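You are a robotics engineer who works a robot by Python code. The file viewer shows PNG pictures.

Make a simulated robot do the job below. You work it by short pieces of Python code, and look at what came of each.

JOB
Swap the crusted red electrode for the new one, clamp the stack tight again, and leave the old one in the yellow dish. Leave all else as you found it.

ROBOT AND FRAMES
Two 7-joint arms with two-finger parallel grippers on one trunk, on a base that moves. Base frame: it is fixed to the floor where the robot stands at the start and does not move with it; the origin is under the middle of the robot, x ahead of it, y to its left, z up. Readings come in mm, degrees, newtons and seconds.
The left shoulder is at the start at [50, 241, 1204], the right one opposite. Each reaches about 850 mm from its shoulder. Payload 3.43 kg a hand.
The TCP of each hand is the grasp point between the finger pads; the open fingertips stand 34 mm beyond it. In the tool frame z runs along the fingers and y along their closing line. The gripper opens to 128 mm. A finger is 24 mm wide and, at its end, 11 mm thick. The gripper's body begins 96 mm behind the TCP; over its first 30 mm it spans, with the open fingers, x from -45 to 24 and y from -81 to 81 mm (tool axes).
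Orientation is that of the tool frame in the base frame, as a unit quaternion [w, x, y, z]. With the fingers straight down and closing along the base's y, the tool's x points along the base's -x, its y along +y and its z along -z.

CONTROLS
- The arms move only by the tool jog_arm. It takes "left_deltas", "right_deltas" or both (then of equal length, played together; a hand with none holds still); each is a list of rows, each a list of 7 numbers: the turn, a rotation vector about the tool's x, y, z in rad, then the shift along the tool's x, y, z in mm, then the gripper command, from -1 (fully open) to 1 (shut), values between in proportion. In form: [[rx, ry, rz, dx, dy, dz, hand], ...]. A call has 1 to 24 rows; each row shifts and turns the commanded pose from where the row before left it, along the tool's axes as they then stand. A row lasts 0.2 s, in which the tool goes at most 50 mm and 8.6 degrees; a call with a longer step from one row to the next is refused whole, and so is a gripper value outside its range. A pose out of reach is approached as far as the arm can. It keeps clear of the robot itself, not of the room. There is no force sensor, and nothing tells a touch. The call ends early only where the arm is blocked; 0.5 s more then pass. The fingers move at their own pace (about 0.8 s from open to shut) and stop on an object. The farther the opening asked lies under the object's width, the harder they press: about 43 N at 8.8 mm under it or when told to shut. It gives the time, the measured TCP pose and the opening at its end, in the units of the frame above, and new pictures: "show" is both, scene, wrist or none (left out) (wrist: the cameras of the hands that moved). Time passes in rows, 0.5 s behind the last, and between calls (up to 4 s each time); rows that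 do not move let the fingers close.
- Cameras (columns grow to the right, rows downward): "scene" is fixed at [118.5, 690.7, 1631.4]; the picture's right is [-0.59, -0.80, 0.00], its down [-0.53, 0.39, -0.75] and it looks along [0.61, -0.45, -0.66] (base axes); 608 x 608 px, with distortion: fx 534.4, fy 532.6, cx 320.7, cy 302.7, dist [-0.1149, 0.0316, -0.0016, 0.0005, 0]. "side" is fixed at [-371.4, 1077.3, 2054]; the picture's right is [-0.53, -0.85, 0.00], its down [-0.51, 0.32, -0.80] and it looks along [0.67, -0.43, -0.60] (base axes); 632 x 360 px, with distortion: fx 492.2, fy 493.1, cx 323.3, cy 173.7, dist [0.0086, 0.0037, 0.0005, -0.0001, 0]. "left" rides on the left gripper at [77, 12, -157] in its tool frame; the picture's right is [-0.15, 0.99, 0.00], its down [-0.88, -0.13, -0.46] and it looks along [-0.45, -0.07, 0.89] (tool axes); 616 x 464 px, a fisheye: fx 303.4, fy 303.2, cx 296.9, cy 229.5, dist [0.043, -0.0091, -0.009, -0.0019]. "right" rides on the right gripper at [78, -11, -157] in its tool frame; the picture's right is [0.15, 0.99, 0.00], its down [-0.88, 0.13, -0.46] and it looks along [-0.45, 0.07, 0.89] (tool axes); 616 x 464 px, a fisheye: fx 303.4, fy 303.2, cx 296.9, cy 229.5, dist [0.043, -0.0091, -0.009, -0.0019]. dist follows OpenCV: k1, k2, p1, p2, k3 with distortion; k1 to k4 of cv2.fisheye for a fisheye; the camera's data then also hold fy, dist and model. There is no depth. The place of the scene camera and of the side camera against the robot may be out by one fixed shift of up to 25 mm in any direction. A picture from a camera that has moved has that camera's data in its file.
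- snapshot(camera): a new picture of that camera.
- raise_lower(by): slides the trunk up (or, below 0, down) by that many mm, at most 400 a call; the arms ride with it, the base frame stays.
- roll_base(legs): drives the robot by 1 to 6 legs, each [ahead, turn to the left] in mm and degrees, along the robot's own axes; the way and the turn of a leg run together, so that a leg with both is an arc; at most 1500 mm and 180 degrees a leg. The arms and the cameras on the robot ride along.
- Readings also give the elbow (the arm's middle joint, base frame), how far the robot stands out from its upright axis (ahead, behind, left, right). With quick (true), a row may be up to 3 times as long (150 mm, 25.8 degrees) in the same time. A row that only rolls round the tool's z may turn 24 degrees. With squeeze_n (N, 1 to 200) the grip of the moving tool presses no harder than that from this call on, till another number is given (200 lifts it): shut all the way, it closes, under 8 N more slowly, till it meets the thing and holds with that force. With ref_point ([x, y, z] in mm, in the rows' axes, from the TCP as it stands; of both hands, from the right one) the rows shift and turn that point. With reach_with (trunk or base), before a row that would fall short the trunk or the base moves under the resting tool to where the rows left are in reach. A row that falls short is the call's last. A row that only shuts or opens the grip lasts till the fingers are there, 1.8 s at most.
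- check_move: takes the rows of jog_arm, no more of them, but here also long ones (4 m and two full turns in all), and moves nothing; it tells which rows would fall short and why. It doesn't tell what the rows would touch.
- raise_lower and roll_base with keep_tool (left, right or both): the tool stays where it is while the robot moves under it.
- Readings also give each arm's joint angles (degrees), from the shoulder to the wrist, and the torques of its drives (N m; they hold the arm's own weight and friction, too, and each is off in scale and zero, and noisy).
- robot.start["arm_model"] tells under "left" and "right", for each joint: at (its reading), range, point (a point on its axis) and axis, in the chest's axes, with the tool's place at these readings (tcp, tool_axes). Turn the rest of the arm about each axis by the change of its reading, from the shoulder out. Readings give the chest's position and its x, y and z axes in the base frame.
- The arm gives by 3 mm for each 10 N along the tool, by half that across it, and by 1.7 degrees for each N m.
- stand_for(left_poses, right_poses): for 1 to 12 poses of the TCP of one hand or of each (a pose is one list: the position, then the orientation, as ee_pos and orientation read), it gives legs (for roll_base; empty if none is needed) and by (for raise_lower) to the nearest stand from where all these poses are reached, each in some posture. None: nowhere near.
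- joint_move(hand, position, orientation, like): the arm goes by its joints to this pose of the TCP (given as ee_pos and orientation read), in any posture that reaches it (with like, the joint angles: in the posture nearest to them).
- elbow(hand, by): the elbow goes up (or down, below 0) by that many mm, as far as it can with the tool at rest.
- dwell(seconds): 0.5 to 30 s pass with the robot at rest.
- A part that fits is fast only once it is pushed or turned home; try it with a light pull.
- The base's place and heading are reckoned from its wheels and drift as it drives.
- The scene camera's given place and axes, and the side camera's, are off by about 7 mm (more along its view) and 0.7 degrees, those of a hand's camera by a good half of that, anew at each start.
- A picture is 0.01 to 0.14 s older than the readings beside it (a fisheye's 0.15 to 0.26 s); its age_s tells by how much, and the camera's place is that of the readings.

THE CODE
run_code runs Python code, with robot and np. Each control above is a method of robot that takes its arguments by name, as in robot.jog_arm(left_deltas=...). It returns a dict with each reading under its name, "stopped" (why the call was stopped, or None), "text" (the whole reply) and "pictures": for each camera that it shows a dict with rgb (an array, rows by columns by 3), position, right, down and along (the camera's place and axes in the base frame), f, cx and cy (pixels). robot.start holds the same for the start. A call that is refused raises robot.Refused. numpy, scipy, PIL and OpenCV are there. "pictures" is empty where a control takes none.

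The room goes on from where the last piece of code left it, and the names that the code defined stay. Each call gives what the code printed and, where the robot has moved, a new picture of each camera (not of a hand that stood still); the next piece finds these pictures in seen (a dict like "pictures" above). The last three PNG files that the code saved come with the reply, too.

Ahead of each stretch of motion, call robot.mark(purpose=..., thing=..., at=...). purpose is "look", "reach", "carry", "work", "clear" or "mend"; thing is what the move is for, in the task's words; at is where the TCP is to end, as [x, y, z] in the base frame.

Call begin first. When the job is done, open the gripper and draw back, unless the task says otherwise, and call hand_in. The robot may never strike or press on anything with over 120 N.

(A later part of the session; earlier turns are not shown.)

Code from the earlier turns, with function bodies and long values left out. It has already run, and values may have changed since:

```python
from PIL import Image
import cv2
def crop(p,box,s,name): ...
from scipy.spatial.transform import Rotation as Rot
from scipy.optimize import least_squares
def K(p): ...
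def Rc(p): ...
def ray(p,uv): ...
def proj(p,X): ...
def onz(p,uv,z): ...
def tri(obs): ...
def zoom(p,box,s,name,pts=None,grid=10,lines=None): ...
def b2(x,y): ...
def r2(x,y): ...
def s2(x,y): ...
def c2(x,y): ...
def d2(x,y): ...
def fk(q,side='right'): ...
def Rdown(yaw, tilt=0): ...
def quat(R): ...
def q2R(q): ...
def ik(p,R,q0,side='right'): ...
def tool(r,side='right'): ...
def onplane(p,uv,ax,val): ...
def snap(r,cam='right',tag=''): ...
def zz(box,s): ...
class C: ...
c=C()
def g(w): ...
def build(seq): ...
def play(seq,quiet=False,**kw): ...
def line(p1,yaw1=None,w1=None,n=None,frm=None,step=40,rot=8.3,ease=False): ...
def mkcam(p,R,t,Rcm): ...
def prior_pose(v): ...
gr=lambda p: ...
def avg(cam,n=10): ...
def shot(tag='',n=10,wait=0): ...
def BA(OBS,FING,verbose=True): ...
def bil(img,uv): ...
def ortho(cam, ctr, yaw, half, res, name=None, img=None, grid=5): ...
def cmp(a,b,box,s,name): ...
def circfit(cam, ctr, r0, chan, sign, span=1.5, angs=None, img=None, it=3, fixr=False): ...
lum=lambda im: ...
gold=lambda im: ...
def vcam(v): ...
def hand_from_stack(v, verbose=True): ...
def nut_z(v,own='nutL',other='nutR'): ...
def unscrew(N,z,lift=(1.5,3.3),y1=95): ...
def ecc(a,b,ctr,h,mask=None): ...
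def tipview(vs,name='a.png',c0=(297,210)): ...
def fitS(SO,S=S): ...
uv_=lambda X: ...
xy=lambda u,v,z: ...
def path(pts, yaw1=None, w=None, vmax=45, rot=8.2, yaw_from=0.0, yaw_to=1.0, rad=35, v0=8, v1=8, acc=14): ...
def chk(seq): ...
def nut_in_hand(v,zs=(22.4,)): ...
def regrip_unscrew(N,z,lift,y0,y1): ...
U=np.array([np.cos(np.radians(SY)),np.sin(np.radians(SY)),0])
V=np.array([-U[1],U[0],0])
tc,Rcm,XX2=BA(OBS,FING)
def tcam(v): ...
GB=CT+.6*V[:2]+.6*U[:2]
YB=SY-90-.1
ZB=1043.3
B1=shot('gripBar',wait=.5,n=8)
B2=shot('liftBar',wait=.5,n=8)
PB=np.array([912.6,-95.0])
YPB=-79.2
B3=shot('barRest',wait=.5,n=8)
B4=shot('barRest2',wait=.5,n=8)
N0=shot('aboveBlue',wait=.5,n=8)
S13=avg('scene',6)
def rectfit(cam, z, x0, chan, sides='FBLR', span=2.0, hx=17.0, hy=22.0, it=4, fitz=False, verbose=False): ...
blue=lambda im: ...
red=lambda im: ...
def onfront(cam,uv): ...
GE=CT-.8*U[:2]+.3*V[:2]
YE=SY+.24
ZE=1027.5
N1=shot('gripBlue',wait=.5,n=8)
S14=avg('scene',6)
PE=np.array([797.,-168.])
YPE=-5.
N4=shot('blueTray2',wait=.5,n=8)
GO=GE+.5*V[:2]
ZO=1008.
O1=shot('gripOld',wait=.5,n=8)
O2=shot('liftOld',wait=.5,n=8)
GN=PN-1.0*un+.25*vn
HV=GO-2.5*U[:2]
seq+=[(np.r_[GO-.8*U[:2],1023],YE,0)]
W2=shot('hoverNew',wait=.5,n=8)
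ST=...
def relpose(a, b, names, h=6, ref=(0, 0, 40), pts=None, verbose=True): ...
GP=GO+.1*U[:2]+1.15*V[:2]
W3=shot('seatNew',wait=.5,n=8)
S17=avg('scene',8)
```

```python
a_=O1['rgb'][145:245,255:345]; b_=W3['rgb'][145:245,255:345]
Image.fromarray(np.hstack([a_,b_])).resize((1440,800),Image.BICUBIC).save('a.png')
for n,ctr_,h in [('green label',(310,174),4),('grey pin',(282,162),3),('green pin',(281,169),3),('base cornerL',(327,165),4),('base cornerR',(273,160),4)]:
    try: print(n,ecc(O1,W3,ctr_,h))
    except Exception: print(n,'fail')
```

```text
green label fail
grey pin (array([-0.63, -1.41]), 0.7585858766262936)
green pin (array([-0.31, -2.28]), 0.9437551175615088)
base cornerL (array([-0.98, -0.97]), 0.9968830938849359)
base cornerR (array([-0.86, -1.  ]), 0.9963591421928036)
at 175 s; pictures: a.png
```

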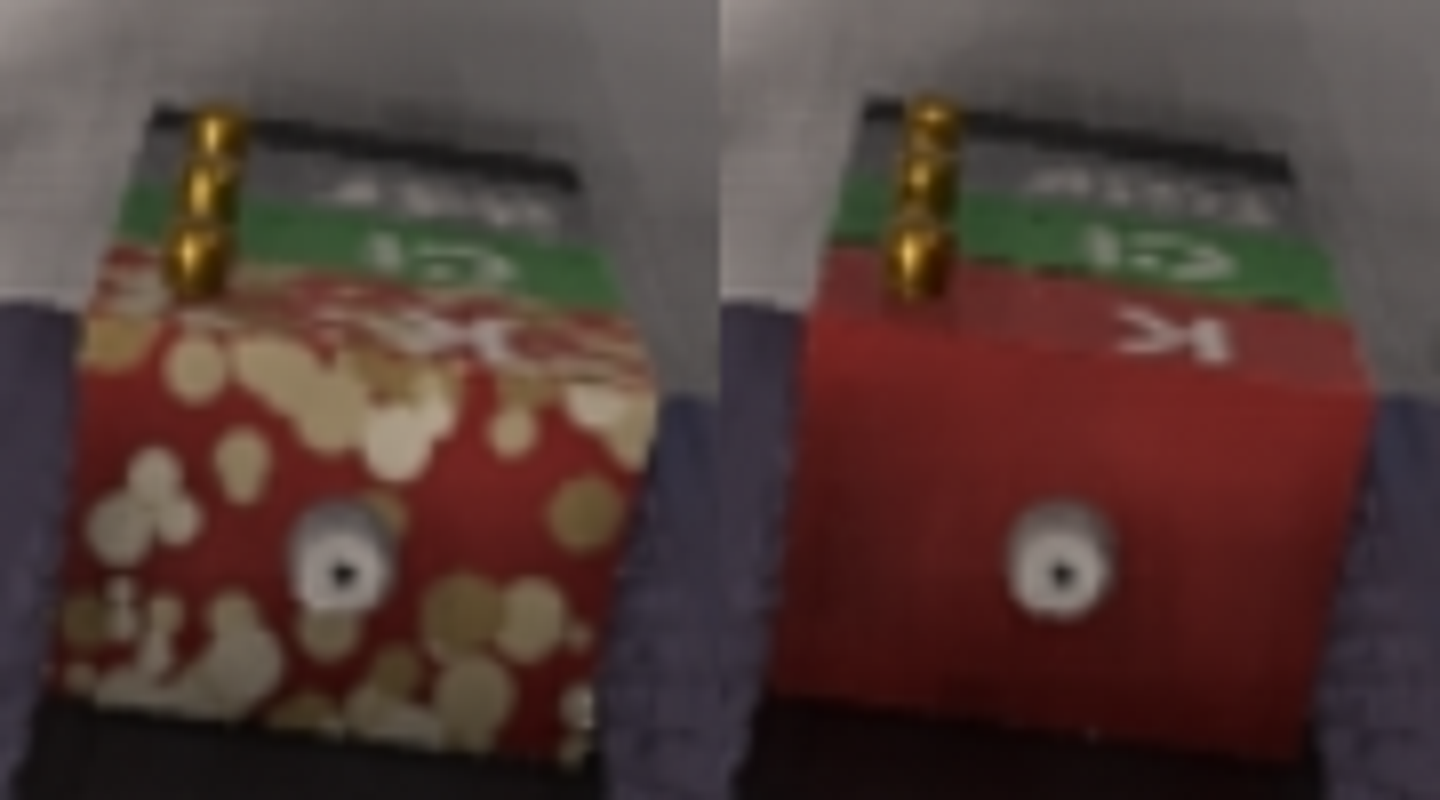

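```python
GQ=GP-.4*U[:2]-.6*V[:2]
robot.mark(purpose="clear",thing="new red electrode",at=[*GQ,1007.5])
r=play([(np.r_[GQ,1007.5],YE-.1,0),(np.r_[GQ,1007.5],YE-.1,54)])
W4=shot('relNew',wait=.5,n=8)
print(relpose(O1,W4,['plFL','plFR','studL','studR','baseFL','postL','postR']),rectfit(tcam(W4),20,[0,0,0],red,'BLR',hy=23))
seq=path([np.r_[GQ,1112],np.r_[PE+[-6,22],1020],np.r_[PE,980],np.r_[PE,944]],yaw1=YPE,yaw_from=.25,yaw_to=.8,v1=5,acc=12,rad=28)
print(len(seq)); print(np.array([np.r_[s[0],s[1]] for s in seq])[[0,1,2,3,4,5,6,-6,-5,-4,-3,-2,-1]])
```

```text
t 176.0 cmd [ 619.89  445.23 1007.5 ] 14.8 err [-0.49 -0.53 -0.5 ] rot [ 0.03 -0.23 -0.09] w 54.1 q [ 97.2  21.9 -92.4  91.5 -83.6  90.2 -83.7] tq [14.96  0.37  6.25 -0.74  0.12  0.04 -0.04]
[('plFL', [-0.3, 0.4]), ('plFR', [-0.3, 0.3]), ('baseFL', [-0.0, 0.7]), ('postR', [-0.0, 0.0])]
res [ 0.1  0.   0.2  0.  -0.1 -0.3 -0.1  0.3]
(array([-0.36,  0.08, -0.  ]), array([ 0.03, -0.03,  0.06])) [-1.41  0.49  0.01 34.   46.28  0.06]
21
[[ 619.89  445.23 1021.1    14.79]
 [ 619.89  445.23 1045.89   14.79]
 [ 619.89  445.23 1081.87   14.79]
 [ 628.09  416.91 1105.53   14.79]
 [ 640.09  375.45 1101.14   14.79]
 [ 652.04  334.17 1094.72   13.5 ]
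 [ 663.98  292.89 1088.29   11.79]
 [ 771.51  -78.64 1030.48   -3.63]
 [ 783.45 -119.92 1024.05   -5.  ]
 [ 793.29 -154.41 1004.46   -5.  ]
 [ 796.69 -166.85  975.01   -5.  ]
 [ 797.   -168.    953.96   -5.  ]
 [ 797.   -168.    944.     -5.  ]]
at 177 s; pictures: scene, right, side
```

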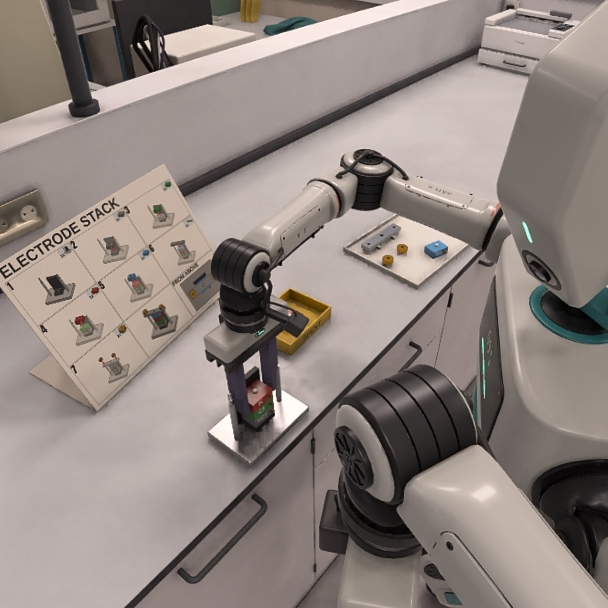

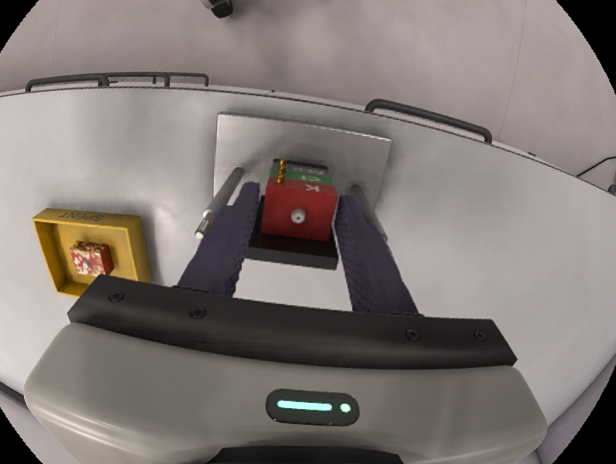

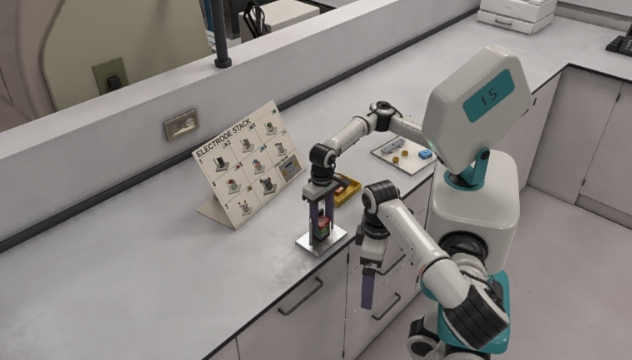

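```python
seq=[(p,y,54 if i<5 else 60) for i,(p,y,w) in enumerate(seq)]
robot.mark(purpose="reach",thing="blue electrode",at=[*PE,944])
r=play(seq)
N5=shot('atBlue',wait=.5,n=8); print(rectfit(tcam(N5),20,[0,0,0],blue,'BLR',hy=23),'was',rectfit(tcam(N4),20,[0,0,0],blue,'BLR',hy=23))
```

```text
t 181.2 cmd [ 797. -168.  944.] -5.0 err [-1.9 -3.8  1.5] rot [ 0.1  -0.35  0.3 ] w 60.1 q [  90.2  119.8  -93.9   99.9  -90.8   86.1 -153.4] tq [ 0.04 -0.14  6.1  -0.33  0.05 -0.06 -0.06]
[ 0.79  1.44 -0.42 34.   45.7   0.09] was [ 0.19 -0.39 -0.42 34.   45.9   0.07]
at 182 s; pictures: scene, right, side
```

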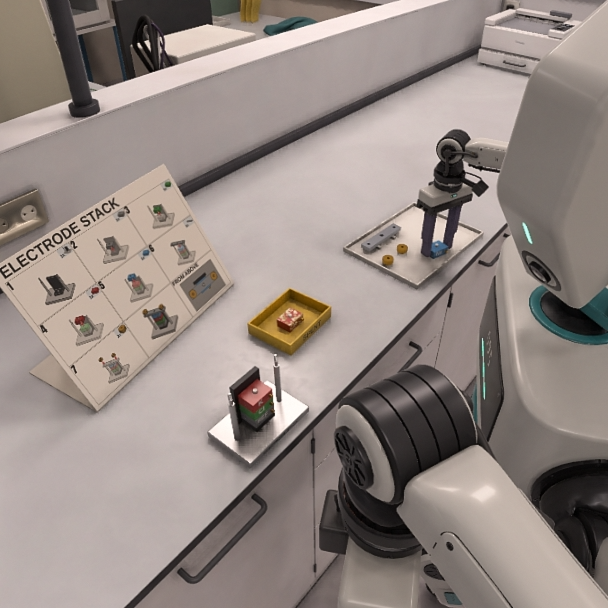

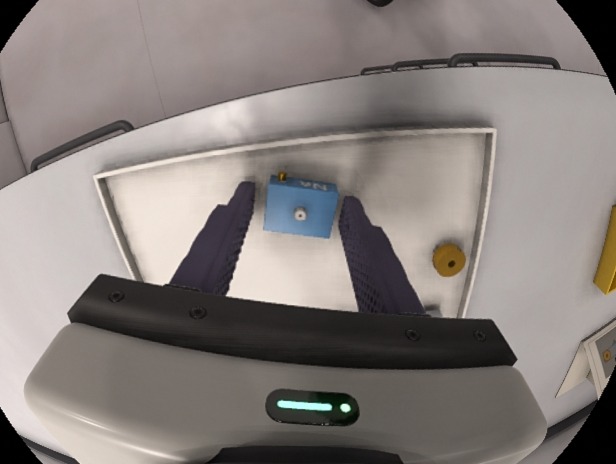

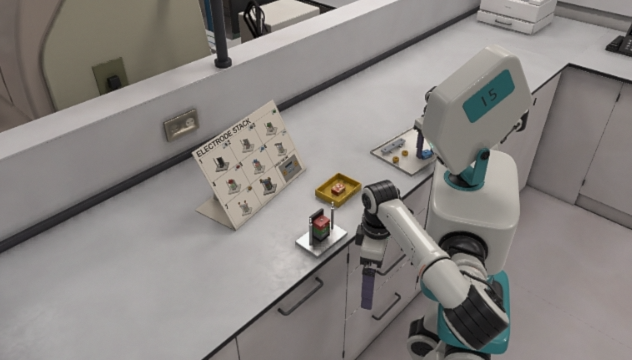

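```python
Rt=Rdown(YPE); GB2=PE+(Rt@np.array([.7,1.2,0]))[:2]
r=play([(np.r_[GB2,944],YPE+.4,54),(np.r_[GB2,944],YPE+.4,0)])
N6=shot('gripBlue2',wait=.5,n=8); print(rectfit(tcam(N6),20,[0,0,0],blue,'BLR',hy=23),ecc(N1,N6,(297,213),7))
HV=GE-2.5*U[:2]+.6*V[:2]
seq=path([np.r_[GB2,1015],np.r_[HV+[6,-20],1120],np.r_[HV,1090],np.r_[HV,1050]],yaw1=YE,w=0,yaw_from=.2,yaw_to=.7,vmax=42,v1=7,acc=10)
seq+=[(np.r_[GE-1.*U[:2]+.6*V[:2],1042],YE,0)]
print(len(seq)); print(np.array([np.r_[s[0],s[1]] for s in seq])[[0,1,2,3,-8,-7,-6,-5,-4,-3,-2,-1]])
robot.mark(purpose="carry",thing="blue electrode",at=[*GE,ZE])
r=play(seq)
N7=shot('hoverBlue',wait=.5,n=8); print(c.r['right_joint torques'],rectfit(tcam(N7),20,[0,0,0],blue,'BLR',hy=23),ecc(N1,N7,(297,213),7))
zoom(N7,(200,100,400,260),6,'a.png',pts=proj(vcam(N7),np.array(list(ST.values()))))
```

```text
t 182.8 cmd [ 796.41 -166.74  944.  ] -4.6 err [-1.21 -3.26  0.5 ] rot [-0.01 -0.34 -0.33] w 44.3 q [  90.3  119.7  -93.3  100.2  -90.8   86.7 -152.9] tq [-0.41  0.45  6.15 -0.1   0.12  0.01 -0.08]
[ 0.1  -0.06  0.07 34.   45.43  0.1 ] (array([-0.03,  0.95]), 0.8931655652489245)
22
[[ 796.41 -166.74  957.02   -4.6 ]
 [ 796.41 -166.74  979.82   -4.6 ]
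 [ 792.52 -153.43 1007.6    -4.6 ]
 [ 782.06 -117.6  1023.09   -4.6 ]
 [ 655.94  314.4  1100.49   14.89]
 [ 644.47  353.69 1107.47   14.89]
 [ 633.01  392.98 1114.42   14.89]
 [ 622.13  430.06 1110.04   14.89]
 [ 618.14  443.36 1082.79   14.89]
 [ 617.88  444.24 1061.54   14.89]
 [ 617.88  444.24 1050.     14.89]
 [ 619.33  444.62 1042.     14.89]]
t 188.2 cmd [ 619.33  444.62 1042.  ] 14.9 err [ 0.77 -0.52  0.7 ] rot [-0.1  -0.13  0.04] w 44.3 q [ 99.3  21.4 -88.   89.9 -81.4  95.5 -84.2] tq [15.24  0.39  6.01 -0.82  0.05 -0.05 -0.08]
[15.3, 0.48, 6.31, -0.74, 0.09, 0.03, -0.03] [-0.05 -0.01 -0.07 34.   45.29  0.1 ] (array([-0.16,  0.2 ]), 0.9887282503105288)
at 189 s; pictures: scene, right, side, a.png
```

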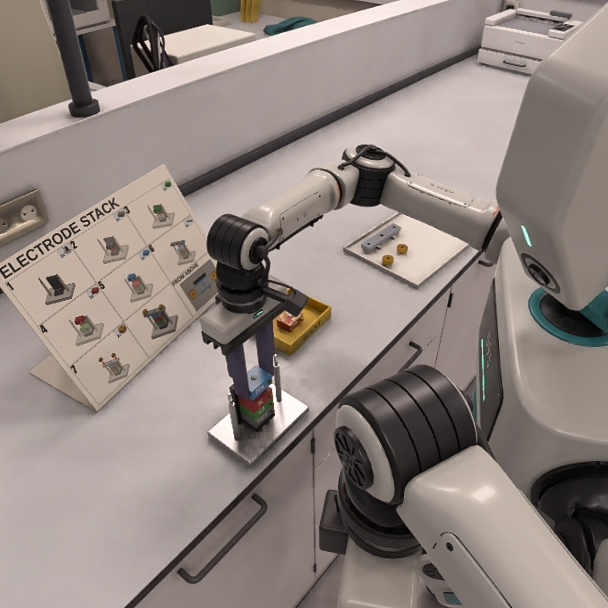

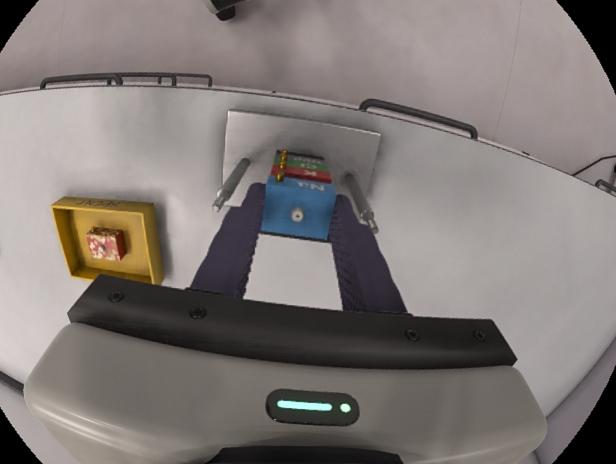

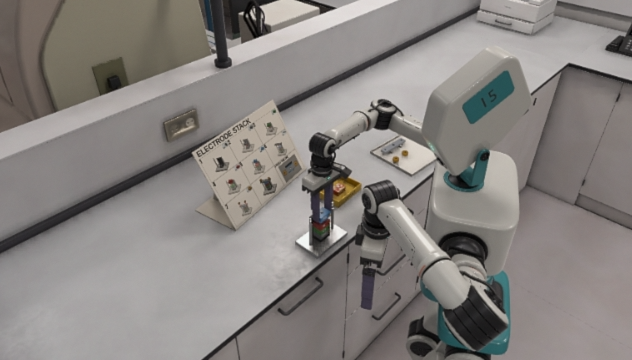

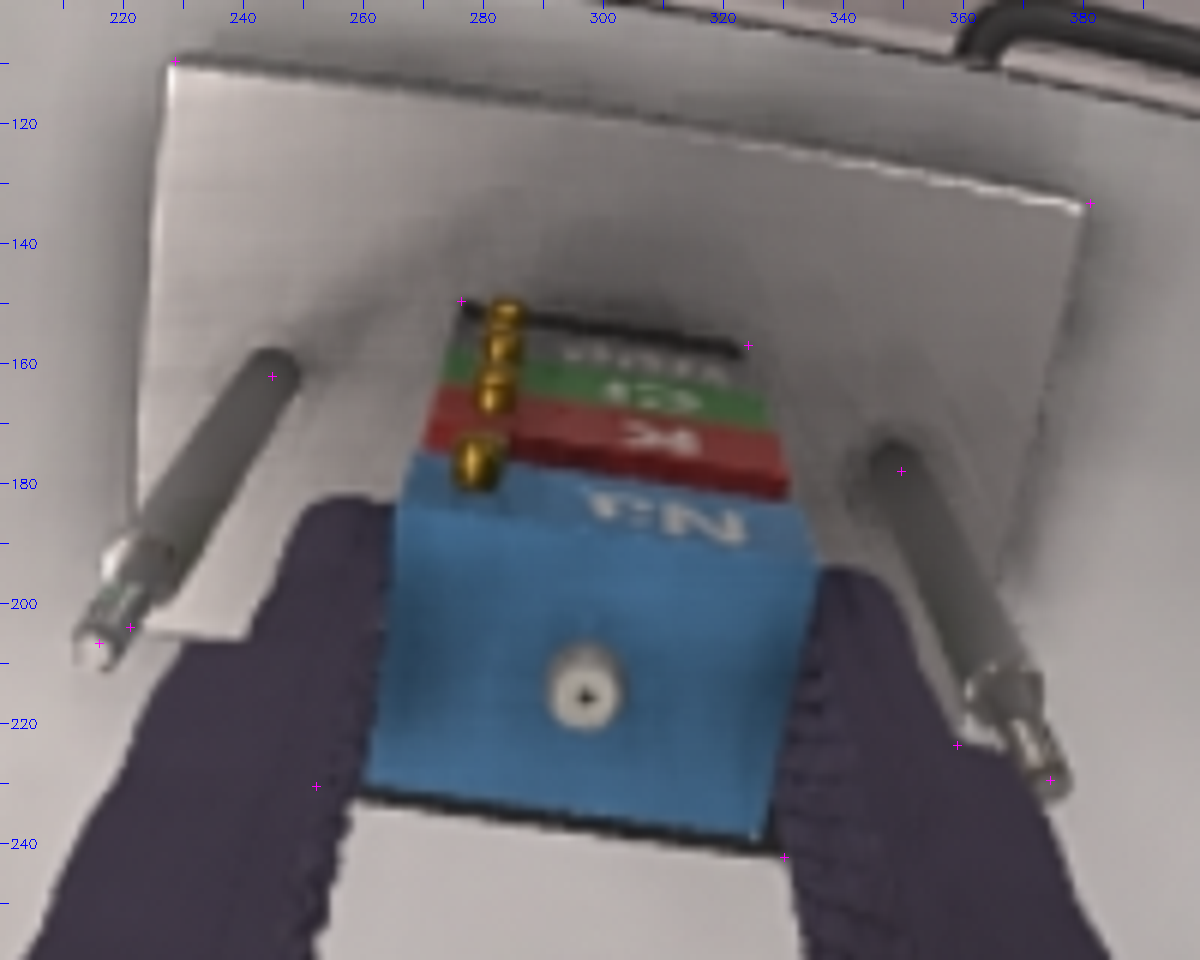

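```python
def ecc2(a,b,ca,cb,h):
    x,y=int(round(ca[0])),int(round(ca[1])); d0=np.array(cb)-np.array(ca)
    fa=cv2.GaussianBlur(a['f32'].mean(2),(0,0),.8); fb=cv2.GaussianBlur(b['f32'].mean(2),(0,0),.8)
    W=np.array([[1,0,x-h+d0[0]],[0,1,y-h+d0[1]]],np.float32)
    cc,W=cv2.findTransformECC(fa[y-h:y+h+1,x-h:x+h+1].copy(),fb,W,cv2.MOTION_TRANSLATION,(3,100,1e-5),None,1)
    return W[:,2]-[x-h,y-h],cc
def relpose(a,b,names,h=6,ref=(0,0,40),pts=None,verbose=True):
    ca=vcam(a); cb0=vcam(b); obs=[]; pts=ST if pts is None else pts
    for n in names:
        uv=proj(ca,pts[n])[0]
        try: d,cc=ecc2(a,b,uv,proj(cb0,pts[n])[0],h)
        except Exception: continue
        if cc>.9: obs.append((n,pts[n],uv+d,d))
    p0=ca['pp']+ca['RR']@np.array(ref); dy=b['cyaw']-a['cyaw']
    def f(x):
        R=Rot.from_rotvec(np.radians(x[3:])).as_matrix()@Rot.from_euler('z',dy,degrees=True).as_matrix()@ca['RR']; cb=mkcam(p0+x[:3]-R@np.array(ref),R,tc,Rcm)
        return np.r_[np.concatenate([(proj(cb,X)[0]-uv)/.25 for _,X,uv,_ in obs]),x[3:]/.25]
    s=least_squares(f,np.r_[b['cp']-a['cp'],0,0,0],loss='soft_l1')
    if verbose: print([o[0] for o in obs],'res',(s.fun[:-3]*.25).round(1))
    return uv_(s.x[:3]),s.x[3:]+[0,0,dy]
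nm=['plFL','plFR','studL','studR','baseFL','baseFR','postL','postR']
print(relpose(N1,N7,nm)); print(relpose(N0,N7,nm),relpose(N0,N1,nm))
```

```text
['plFL', 'plFR', 'studR', 'baseFL', 'baseFR', 'postL', 'postR'] res [ 0.  -0.1 -0.3  0.1  0.  -0.1  0.   0.  -0.2  0.1  0.1  0.   0.4 -0.3]
(array([-1.15,  0.97, 14.38]), array([-0.02, -0.09,  0.31]))
['plFL', 'plFR', 'baseFL', 'baseFR', 'postL', 'postR'] res [-0.2  0.1 -0.3  0.4  0.1 -0.3 -0.1 -0.3  0.3  0.5  0.2 -0.2]
['plFL', 'plFR', 'baseFL', 'baseFR', 'postL', 'postR'] res [-0.1  0.2 -0.   0.1 -0.1 -0.4  0.  -0.5  0.4  0.3 -0.  -0. ]
(array([-2.22,  0.81, -9.6 ]), array([ 0.03, -0.02,  0.41])) (array([ -1.17,  -0.17, -24.  ]), array([ 0.07, -0.05,  0.13]))
at 189 s; pictures: none, as the robot has not moved
```

```python
GP2=c.p[:2]+1.0*U[:2]-.8*V[:2]
robot.mark(purpose="carry",thing="blue electrode",at=[*GP2,1026])
r=play([(np.r_[GP2,z],YE-.25,0) for z in (1037.5,1033.5,1030.5,1027.5,1025.5)])
N8=shot('seatBlue',wait=.5,n=8); print(c.r['right_joint torques'])
cmp(N1,N8,(200,100,400,260),3,'a.png')
print(relpose(N1,N8,nm),ecc(N1,N8,(297,214),8),rectfit(tcam(N8),20,[0,0,0],blue,'BLR',hy=23))
a_=N1['rgb'][140:245,255:345]; b_=N8['rgb'][140:245,255:345]
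Image.fromarray(np.hstack([a_,b_])).resize((1440,840),Image.BICUBIC).save('b.png')
```

```text
t 189.9 cmd [ 620.5   444.09 1025.5 ] 14.6 err [-1.1  -1.39  3.6 ] rot [ 0.04 -0.34 -0.05] w 44.3 q [ 97.9  22.  -88.8  91.  -82.8  94.1 -83.5] tq [12.58 -0.15  4.13 -0.78  0.08  0.03 -0.11]
[12.62, -0.06, 4.4, -0.54, 0.03, -0.05, 0.02]
['plFL', 'plFR', 'studL', 'studR', 'baseFL', 'baseFR', 'postL', 'postR'] res [-0.2 -0.1  0.   0.1  0.1  0.2 -0.  -0.2  0.  -0.1 -0.1  0.1  0.   0.   0.1  0. ]
(array([-0.63, -0.56,  0.79]), array([ 0.03, -0.26, -0.21])) (array([-0.18,  0.38]), 0.9896587187146664) [-0.12 -0.   -0.1  34.   45.29  0.1 ]
at 190 s; pictures: scene, right, side, a.png, b.png
```

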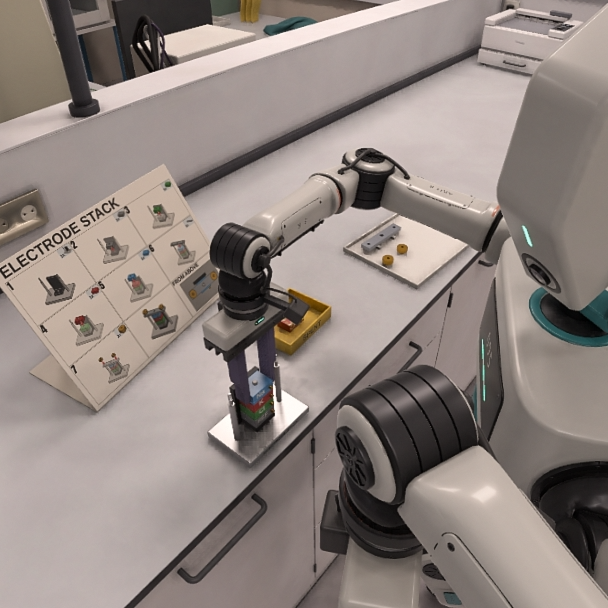

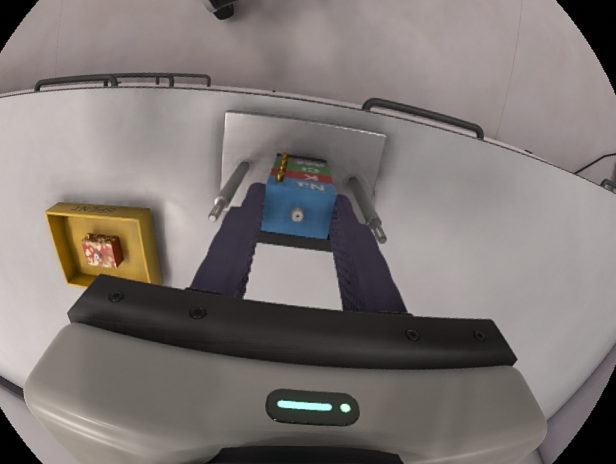

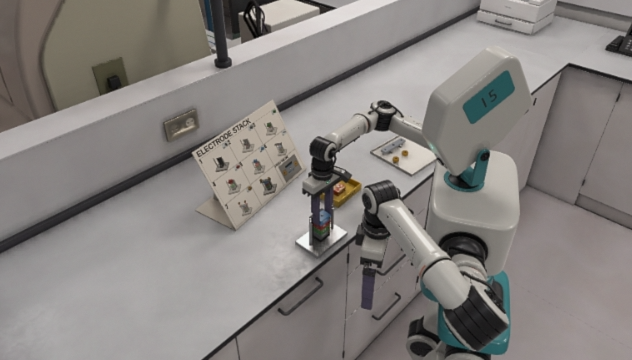

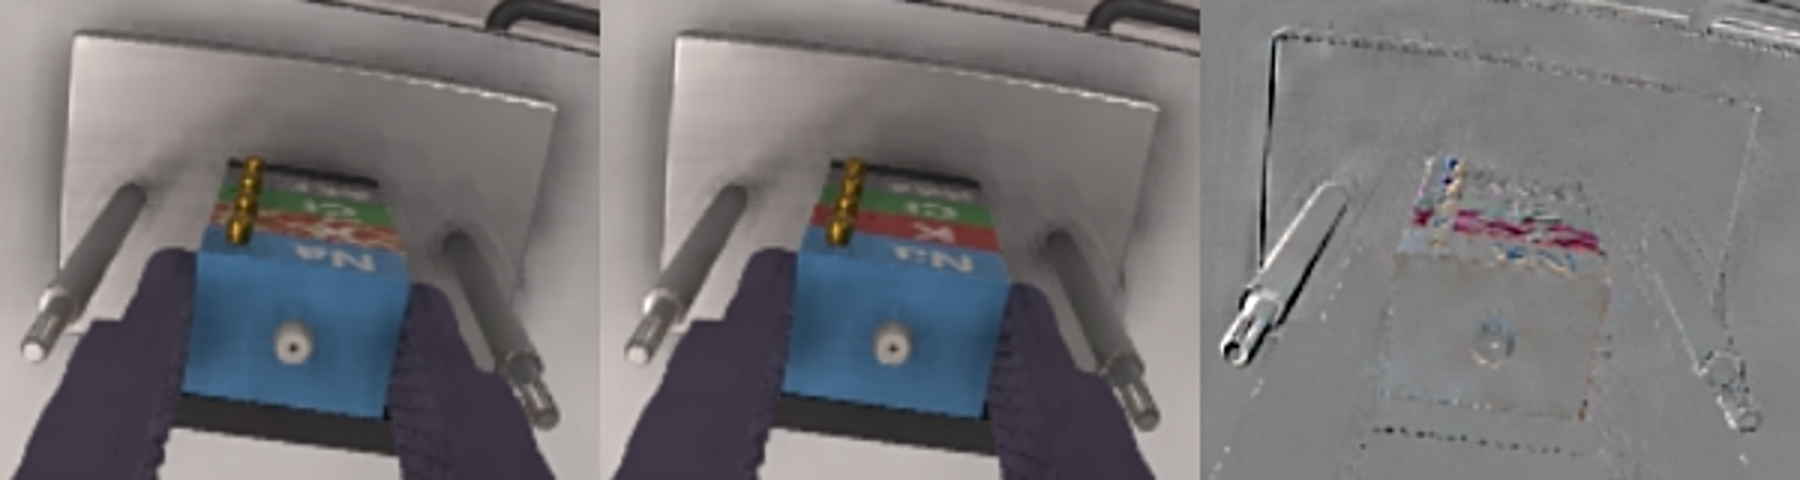

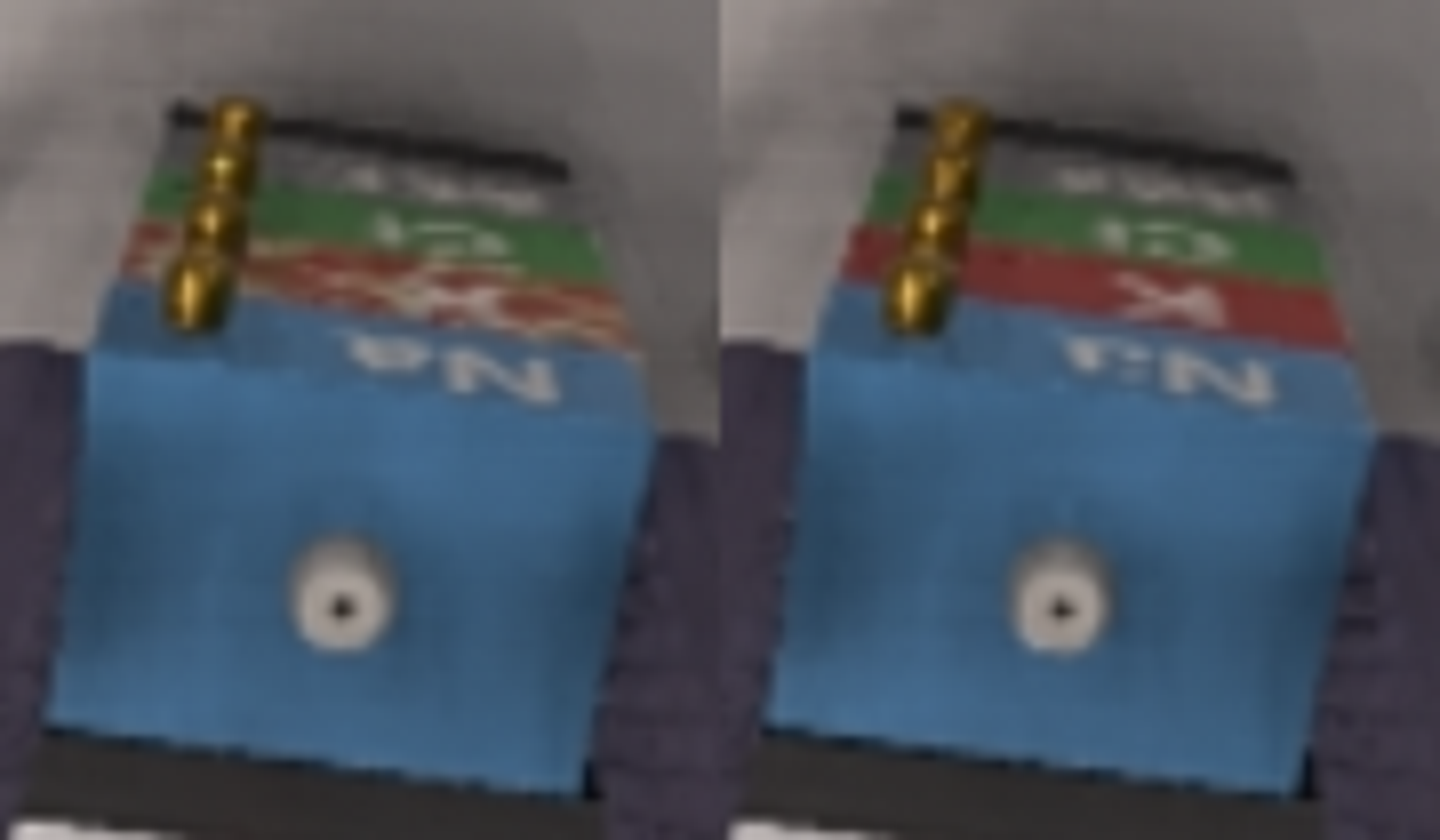

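```python
GQ2=GP2+.2*V[:2]
robot.mark(purpose="clear",thing="blue electrode",at=[*GQ2,1028])
r=play([(np.r_[GQ2,1028],c.yaw,0),(np.r_[GQ2,1028],c.yaw,54)])
N9=shot('relBlue',wait=.5,n=8)
print(relpose(N1,N9,nm),[rectfit(tcam(N9),z,[0,0,0],blue,'BLR',hy=23) for z in (20,21)])
seq=path([np.r_[GQ2,1112],np.r_[PB+[-10,20],1015],np.r_[PB,980],np.r_[PB,946]],yaw1=YPB,yaw_from=.2,yaw_to=.85,v1=5,acc=12,rad=28)
seq=[(p,y,54 if i<5 else 42) for i,(p,y,w) in enumerate(seq)]
print(len(seq)); print(np.array([np.r_[s[0],s[1]] for s in seq])[[0,1,2,3,4,5,6,-6,-5,-4,-3,-2,-1]])
robot.mark(purpose="reach",thing="clamp bar",at=[*PB,946])
r=play(seq)
B5=shot('atBar',wait=.5,n=8)
def bar_in_hand(v,z=26.3):
    ct=tcam(v); out=[]
    for x0,r0 in [(52,4.),(0,5.),(-52,4.)]:
        l=circfit(ct,[x0,0,z],r0,lum,1,span=2.5,it=3,fixr=True); l=circfit(ct,l[0],r0,lum,1,span=1.,it=3); out.append(np.r_[l[0][:2],l[1],l[2]])
    return np.array(out)
for v in (B2,B3,B4,B5): print(v['tag'],bar_in_hand(v).round(2).tolist())
for n,ctr_,h in [('holeL',(310,131),9),('hole',(297,209),9),('holeR',(287,272),8)]: print(n,ecc(B3,B5,ctr_,h))
S18=avg('scene',8); cmp(S13,S18,(225,360,290,440),7,'c.png')
```

```text
t 191.3 cmd [ 620.45  444.29 1028.  ] 14.6 err [-0.15 -0.69 -0.2 ] rot [-0.08 -0.24 -0.05] w 54.0 q [ 97.9  22.  -88.8  91.  -82.8  94.  -83.5] tq [14.8  -0.23  6.07 -0.92  0.15 -0.02 -0.08]
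['plFL', 'plFR', 'baseFL', 'baseFR', 'postL', 'postR'] res [-0.  -0.  -0.  -0.1 -0.1  0.   0.   0.1  0.1  0.   0.1 -0. ]
(array([-0.19, -0.76, -0.24]), array([-0.01,  0.  , -0.15])) [array([-0.59, -0.01, -0.26, 34.  , 46.  ,  0.1 ]), array([-1.13,  0.05, -0.23, 34.  , 46.25,  0.08])]
20
[[ 620.45  444.29 1041.44   14.64]
 [ 620.45  444.29 1065.88   14.64]
 [ 623.77  438.17 1099.16   14.64]
 [ 643.68  401.53 1103.9    14.64]
 [ 664.    364.13 1097.03    7.42]
 [ 684.31  326.75 1090.05    0.2 ]
 [ 704.62  289.37 1083.06   -7.02]
 [ 867.11   -9.68 1027.2   -64.76]
 [ 887.42  -47.06 1020.22  -71.98]
 [ 905.22  -80.31 1004.48  -79.2 ]
 [ 911.92  -93.65  976.61  -79.2 ]
 [ 912.6   -95.    955.86  -79.2 ]
 [ 912.6   -95.    946.    -79.2 ]]
t 196.2 cmd [912.6 -95.  946. ] -79.2 err [-1.5 -0.3  0.3] rot [ 0.    0.   -0.09] w 41.8 q [ 86.4  94.2 -90.5  76.4 -88.8  86.1 -77.1] tq [ 5.64  1.21  5.72  0.37  0.08 -0.07 -0.02]
liftBar [[51.76, -0.04, 3.9, 0.09], [-0.61, 0.07, 5.41, 0.05], [-53.25, 0.23, 3.74, 0.18]]
barRest [[52.93, -0.35, 3.08, 0.11], [-0.64, 0.05, 5.31, 0.11], [-52.9, 0.18, 3.78, 0.09]]
barRest2 [[51.84, 0.06, 3.85, 0.14], [-0.36, 0.09, 5.26, 0.1], [-52.58, 0.23, 3.78, 0.14]]
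atBar [[51.12, 2.18, 4.01, 0.05], [-1.4, 1.86, 5.2, 0.09], [-53.89, 1.59, 3.78, 0.09]]
holeL (array([2.84, 1.64]), 0.9758425337337214)
hole (array([2.33, 1.37]), 0.9923352122817748)
holeR (array([1.73, 1.07]), 0.9986828930923745)
at 197 s; pictures: scene, right, side, c.png
```

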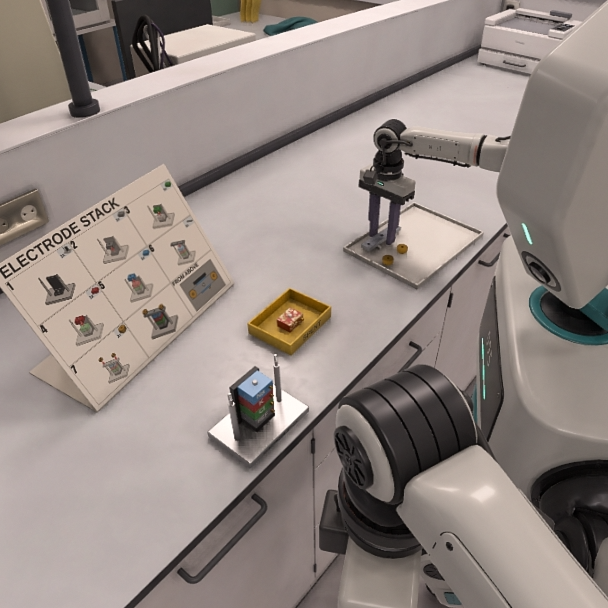

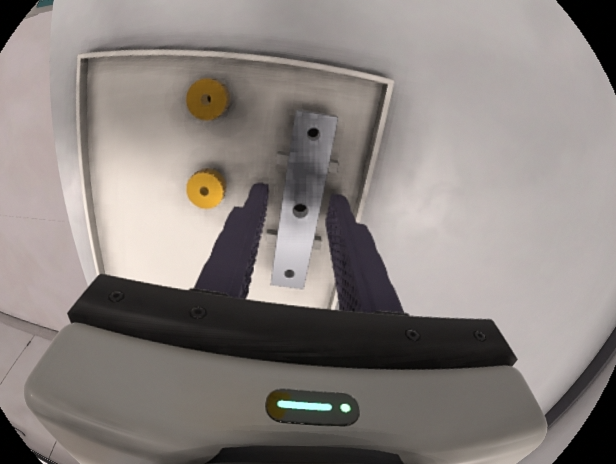

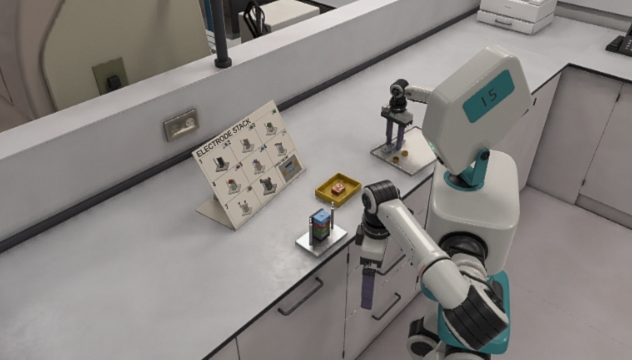

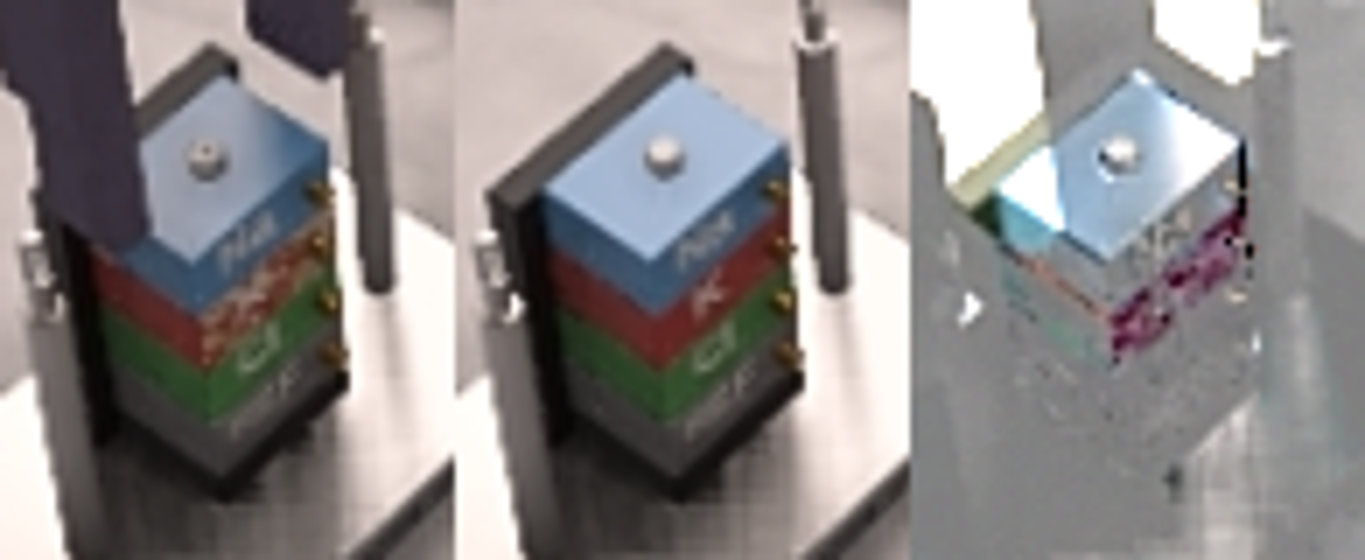

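```python
Rt=Rdown(YPB); GB3=PB+(Rt@np.array([-.7,1.6,0]))[:2]
r=play([(np.r_[GB3,946],YPB-.35,36),(np.r_[GB3,946],YPB-.35,0)])
B6=shot('gripBar2',wait=.5,n=8); print(bar_in_hand(B6).round(2).tolist())
seq=path([np.r_[GB3,1015],np.r_[GB+[10,-20],1118],np.r_[GB,1098],np.r_[GB,1077.3]],yaw1=YB,w=0,yaw_from=.15,yaw_to=.7,vmax=42,v1=6,acc=10)
print(len(seq)); print(np.array([np.r_[s[0],s[1]] for s in seq])[[0,1,2,3,-8,-7,-6,-5,-4,-3,-2,-1]])
robot.mark(purpose="carry",thing="clamp bar",at=[*GB,ZB])
r=play(seq)
B7=shot('hoverBar',wait=.5,n=8); print(bar_in_hand(B7).round(2).tolist())
for n,ctr_,h in [('holeL',(310,131),9),('hole',(297,209),9),('holeR',(287,272),8),('c1',(332,113),5),('c2',(302,287),5)]: print(n,ecc(B2,B7,ctr_,h))
ST['wallBL']=XX2['wallBL']; ST['dFL']=XX2['dFL']; ST['dBL']=XX2['dBL']
print(relpose(B2,B7,['plFL','plBL','wallL','wallBL','baseFL','dBL']))
cmp(B2,B7,(250,75,360,295),4,'a.png')
```

```text
t 197.6 cmd [914.3  -95.39 946.  ] -79.5 err [-1.1  -1.31 -0.8 ] rot [ 0.07  0.09 -0.22] w 25.3 q [ 86.4  93.9 -90.4  75.6 -88.7  86.2 -77. ] tq [ 5.88  0.53  5.57 -0.44  0.04  0.   -0.06]
[[52.44, -0.04, 3.62, 0.12], [-0.51, 0.12, 5.36, 0.09], [-52.95, 0.25, 3.77, 0.11]]
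20
[[ 914.3   -95.39  958.92  -79.55]
 [ 914.3   -95.39  981.52  -79.55]
 [ 907.29  -82.48 1008.51  -79.55]
 [ 889.5   -49.72 1023.47  -79.18]
 [ 714.74  272.07 1087.74  -75.82]
 [ 695.32  307.84 1094.82  -75.45]
 [ 675.9   343.61 1101.9   -75.45]
 [ 656.47  379.37 1108.98  -75.45]
 [ 638.09  413.31 1114.36  -75.45]
 [ 625.46  437.47 1105.39  -75.45]
 [ 621.73  444.93 1087.75  -75.45]
 [ 621.73  444.93 1077.3   -75.45]]
t 202.5 cmd [ 621.73  444.93 1077.3 ] -75.4 err [0.27 0.67 0.  ] rot [-0.16 -0.02 -0.17] w 25.3 q [104.   20.9 -88.7  87.3 -77.1  96.9   4.7] tq [15.27  0.92  6.01 -1.    0.1   0.   -0.09]
[[52.16, -0.03, 3.88, 0.09], [-0.33, 0.07, 5.42, 0.05], [-53.21, 0.29, 3.71, 0.14]]
holeL (array([-0.03, -0.15]), 0.9596054680683506)
hole (array([-0.08, -0.66]), 0.981421727457085)
holeR (array([-0.09,  0.07]), 0.9876866271530642)
c1 (array([ 0.23, -0.25]), 0.985578273440915)
c2 (array([-0.02,  0.05]), 0.9966088549020649)
['plFL', 'plBL', 'wallL', 'wallBL', 'baseFL', 'dBL'] res [-0.   0.   0.1 -0.  -0.   0.  -0.6 -0.1  0.3 -0.  -0.1  0. ]
(array([0.52, 0.31, 0.05]), array([ 0.05, -0.02, -0.32]))
at 203 s; pictures: scene, right, side, a.png
```

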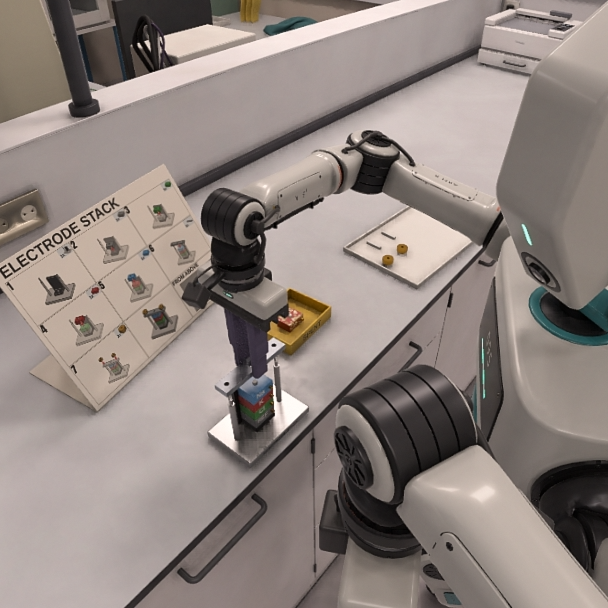

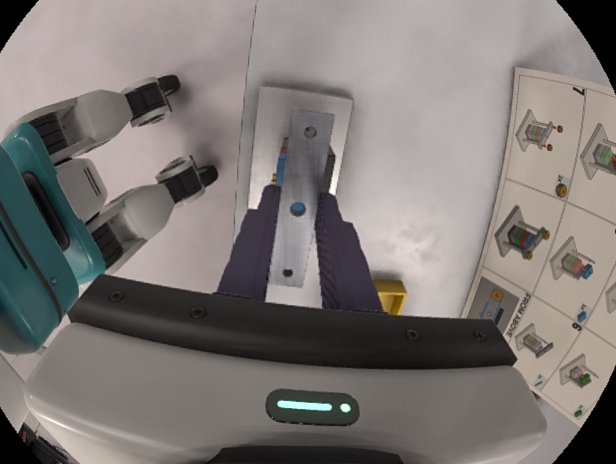

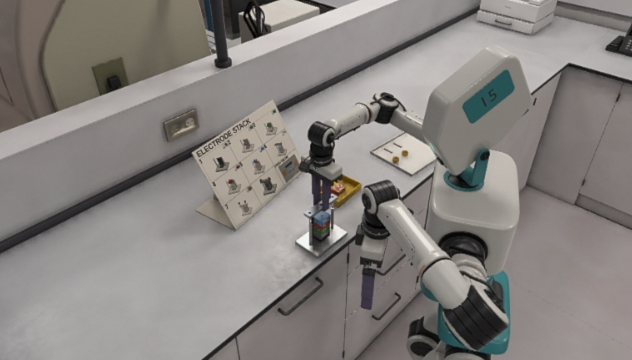

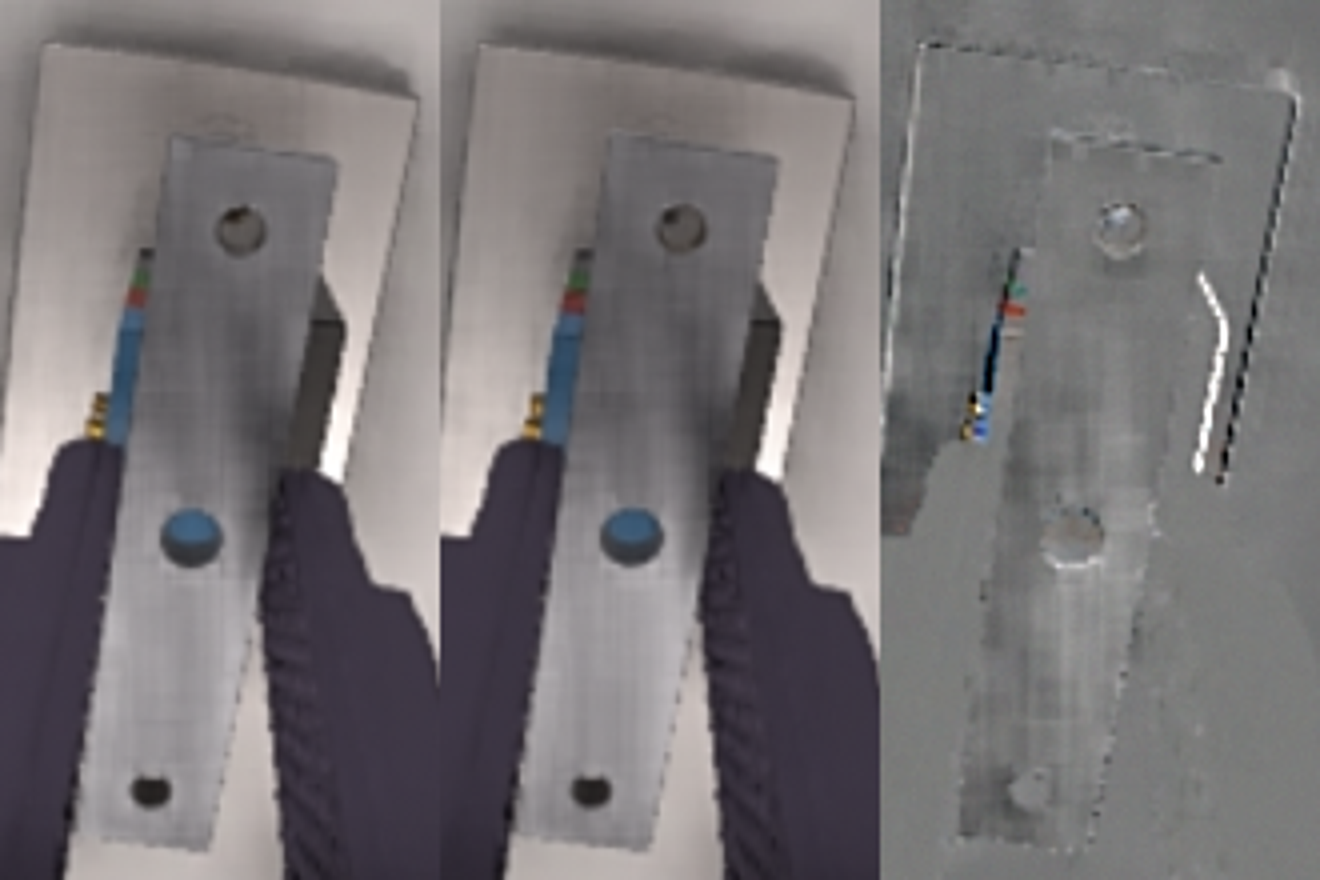

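```python
print(relpose(B1,B7,['plFL','plBL','wallL','wallBL','baseFL']))
GB4=GB-.5*U[:2]-.5*V[:2]; YB4=YB+.3
r=play([(np.r_[GB4,ZB+dz],YB4,0) for dz in (29,24,19)])
B8=shot('enterBar',wait=.5,n=8); print(c.r['right_joint torques'])
print(relpose(B1,B8,['plFL','plBL','wallL','wallBL','baseFL']))
cmp(B1,B8,(250,75,360,295),4,'a.png')
```

```text
['plFL', 'plBL', 'wallL', 'wallBL', 'baseFL'] res [-0.2  0.   0.6  0.5 -0.   0.1 -4.4 -9.6  0.3 -0.1]
(array([ 1.75,  0.01, 33.33]), array([ 0.19,  0.01, -0.17]))
t 204.0 cmd [ 621.37  444.32 1062.3 ] -75.1 err [ 0.93 -0.22 -0.3 ] rot [-0.09  0.07 -0.06] w 25.3 q [102.6  21.5 -89.4  88.8 -78.2  95.5   4.8] tq [15.36 -0.09  6.1  -1.47  0.    0.19  0.02]
[15.5, -0.01, 6.36, -1.06, 0.05, 0.11, -0.13]
['plFL', 'plBL', 'wallL', 'wallBL', 'baseFL'] res [-0.2  0.1  0.6  0.3  0.   0.1 -2.2 -4.5  0.2 -0.1]
(array([ 1.  , -1.45, 17.93]), array([0.15, 0.06, 0.18]))
at 204 s; pictures: scene, right, side, a.png
```

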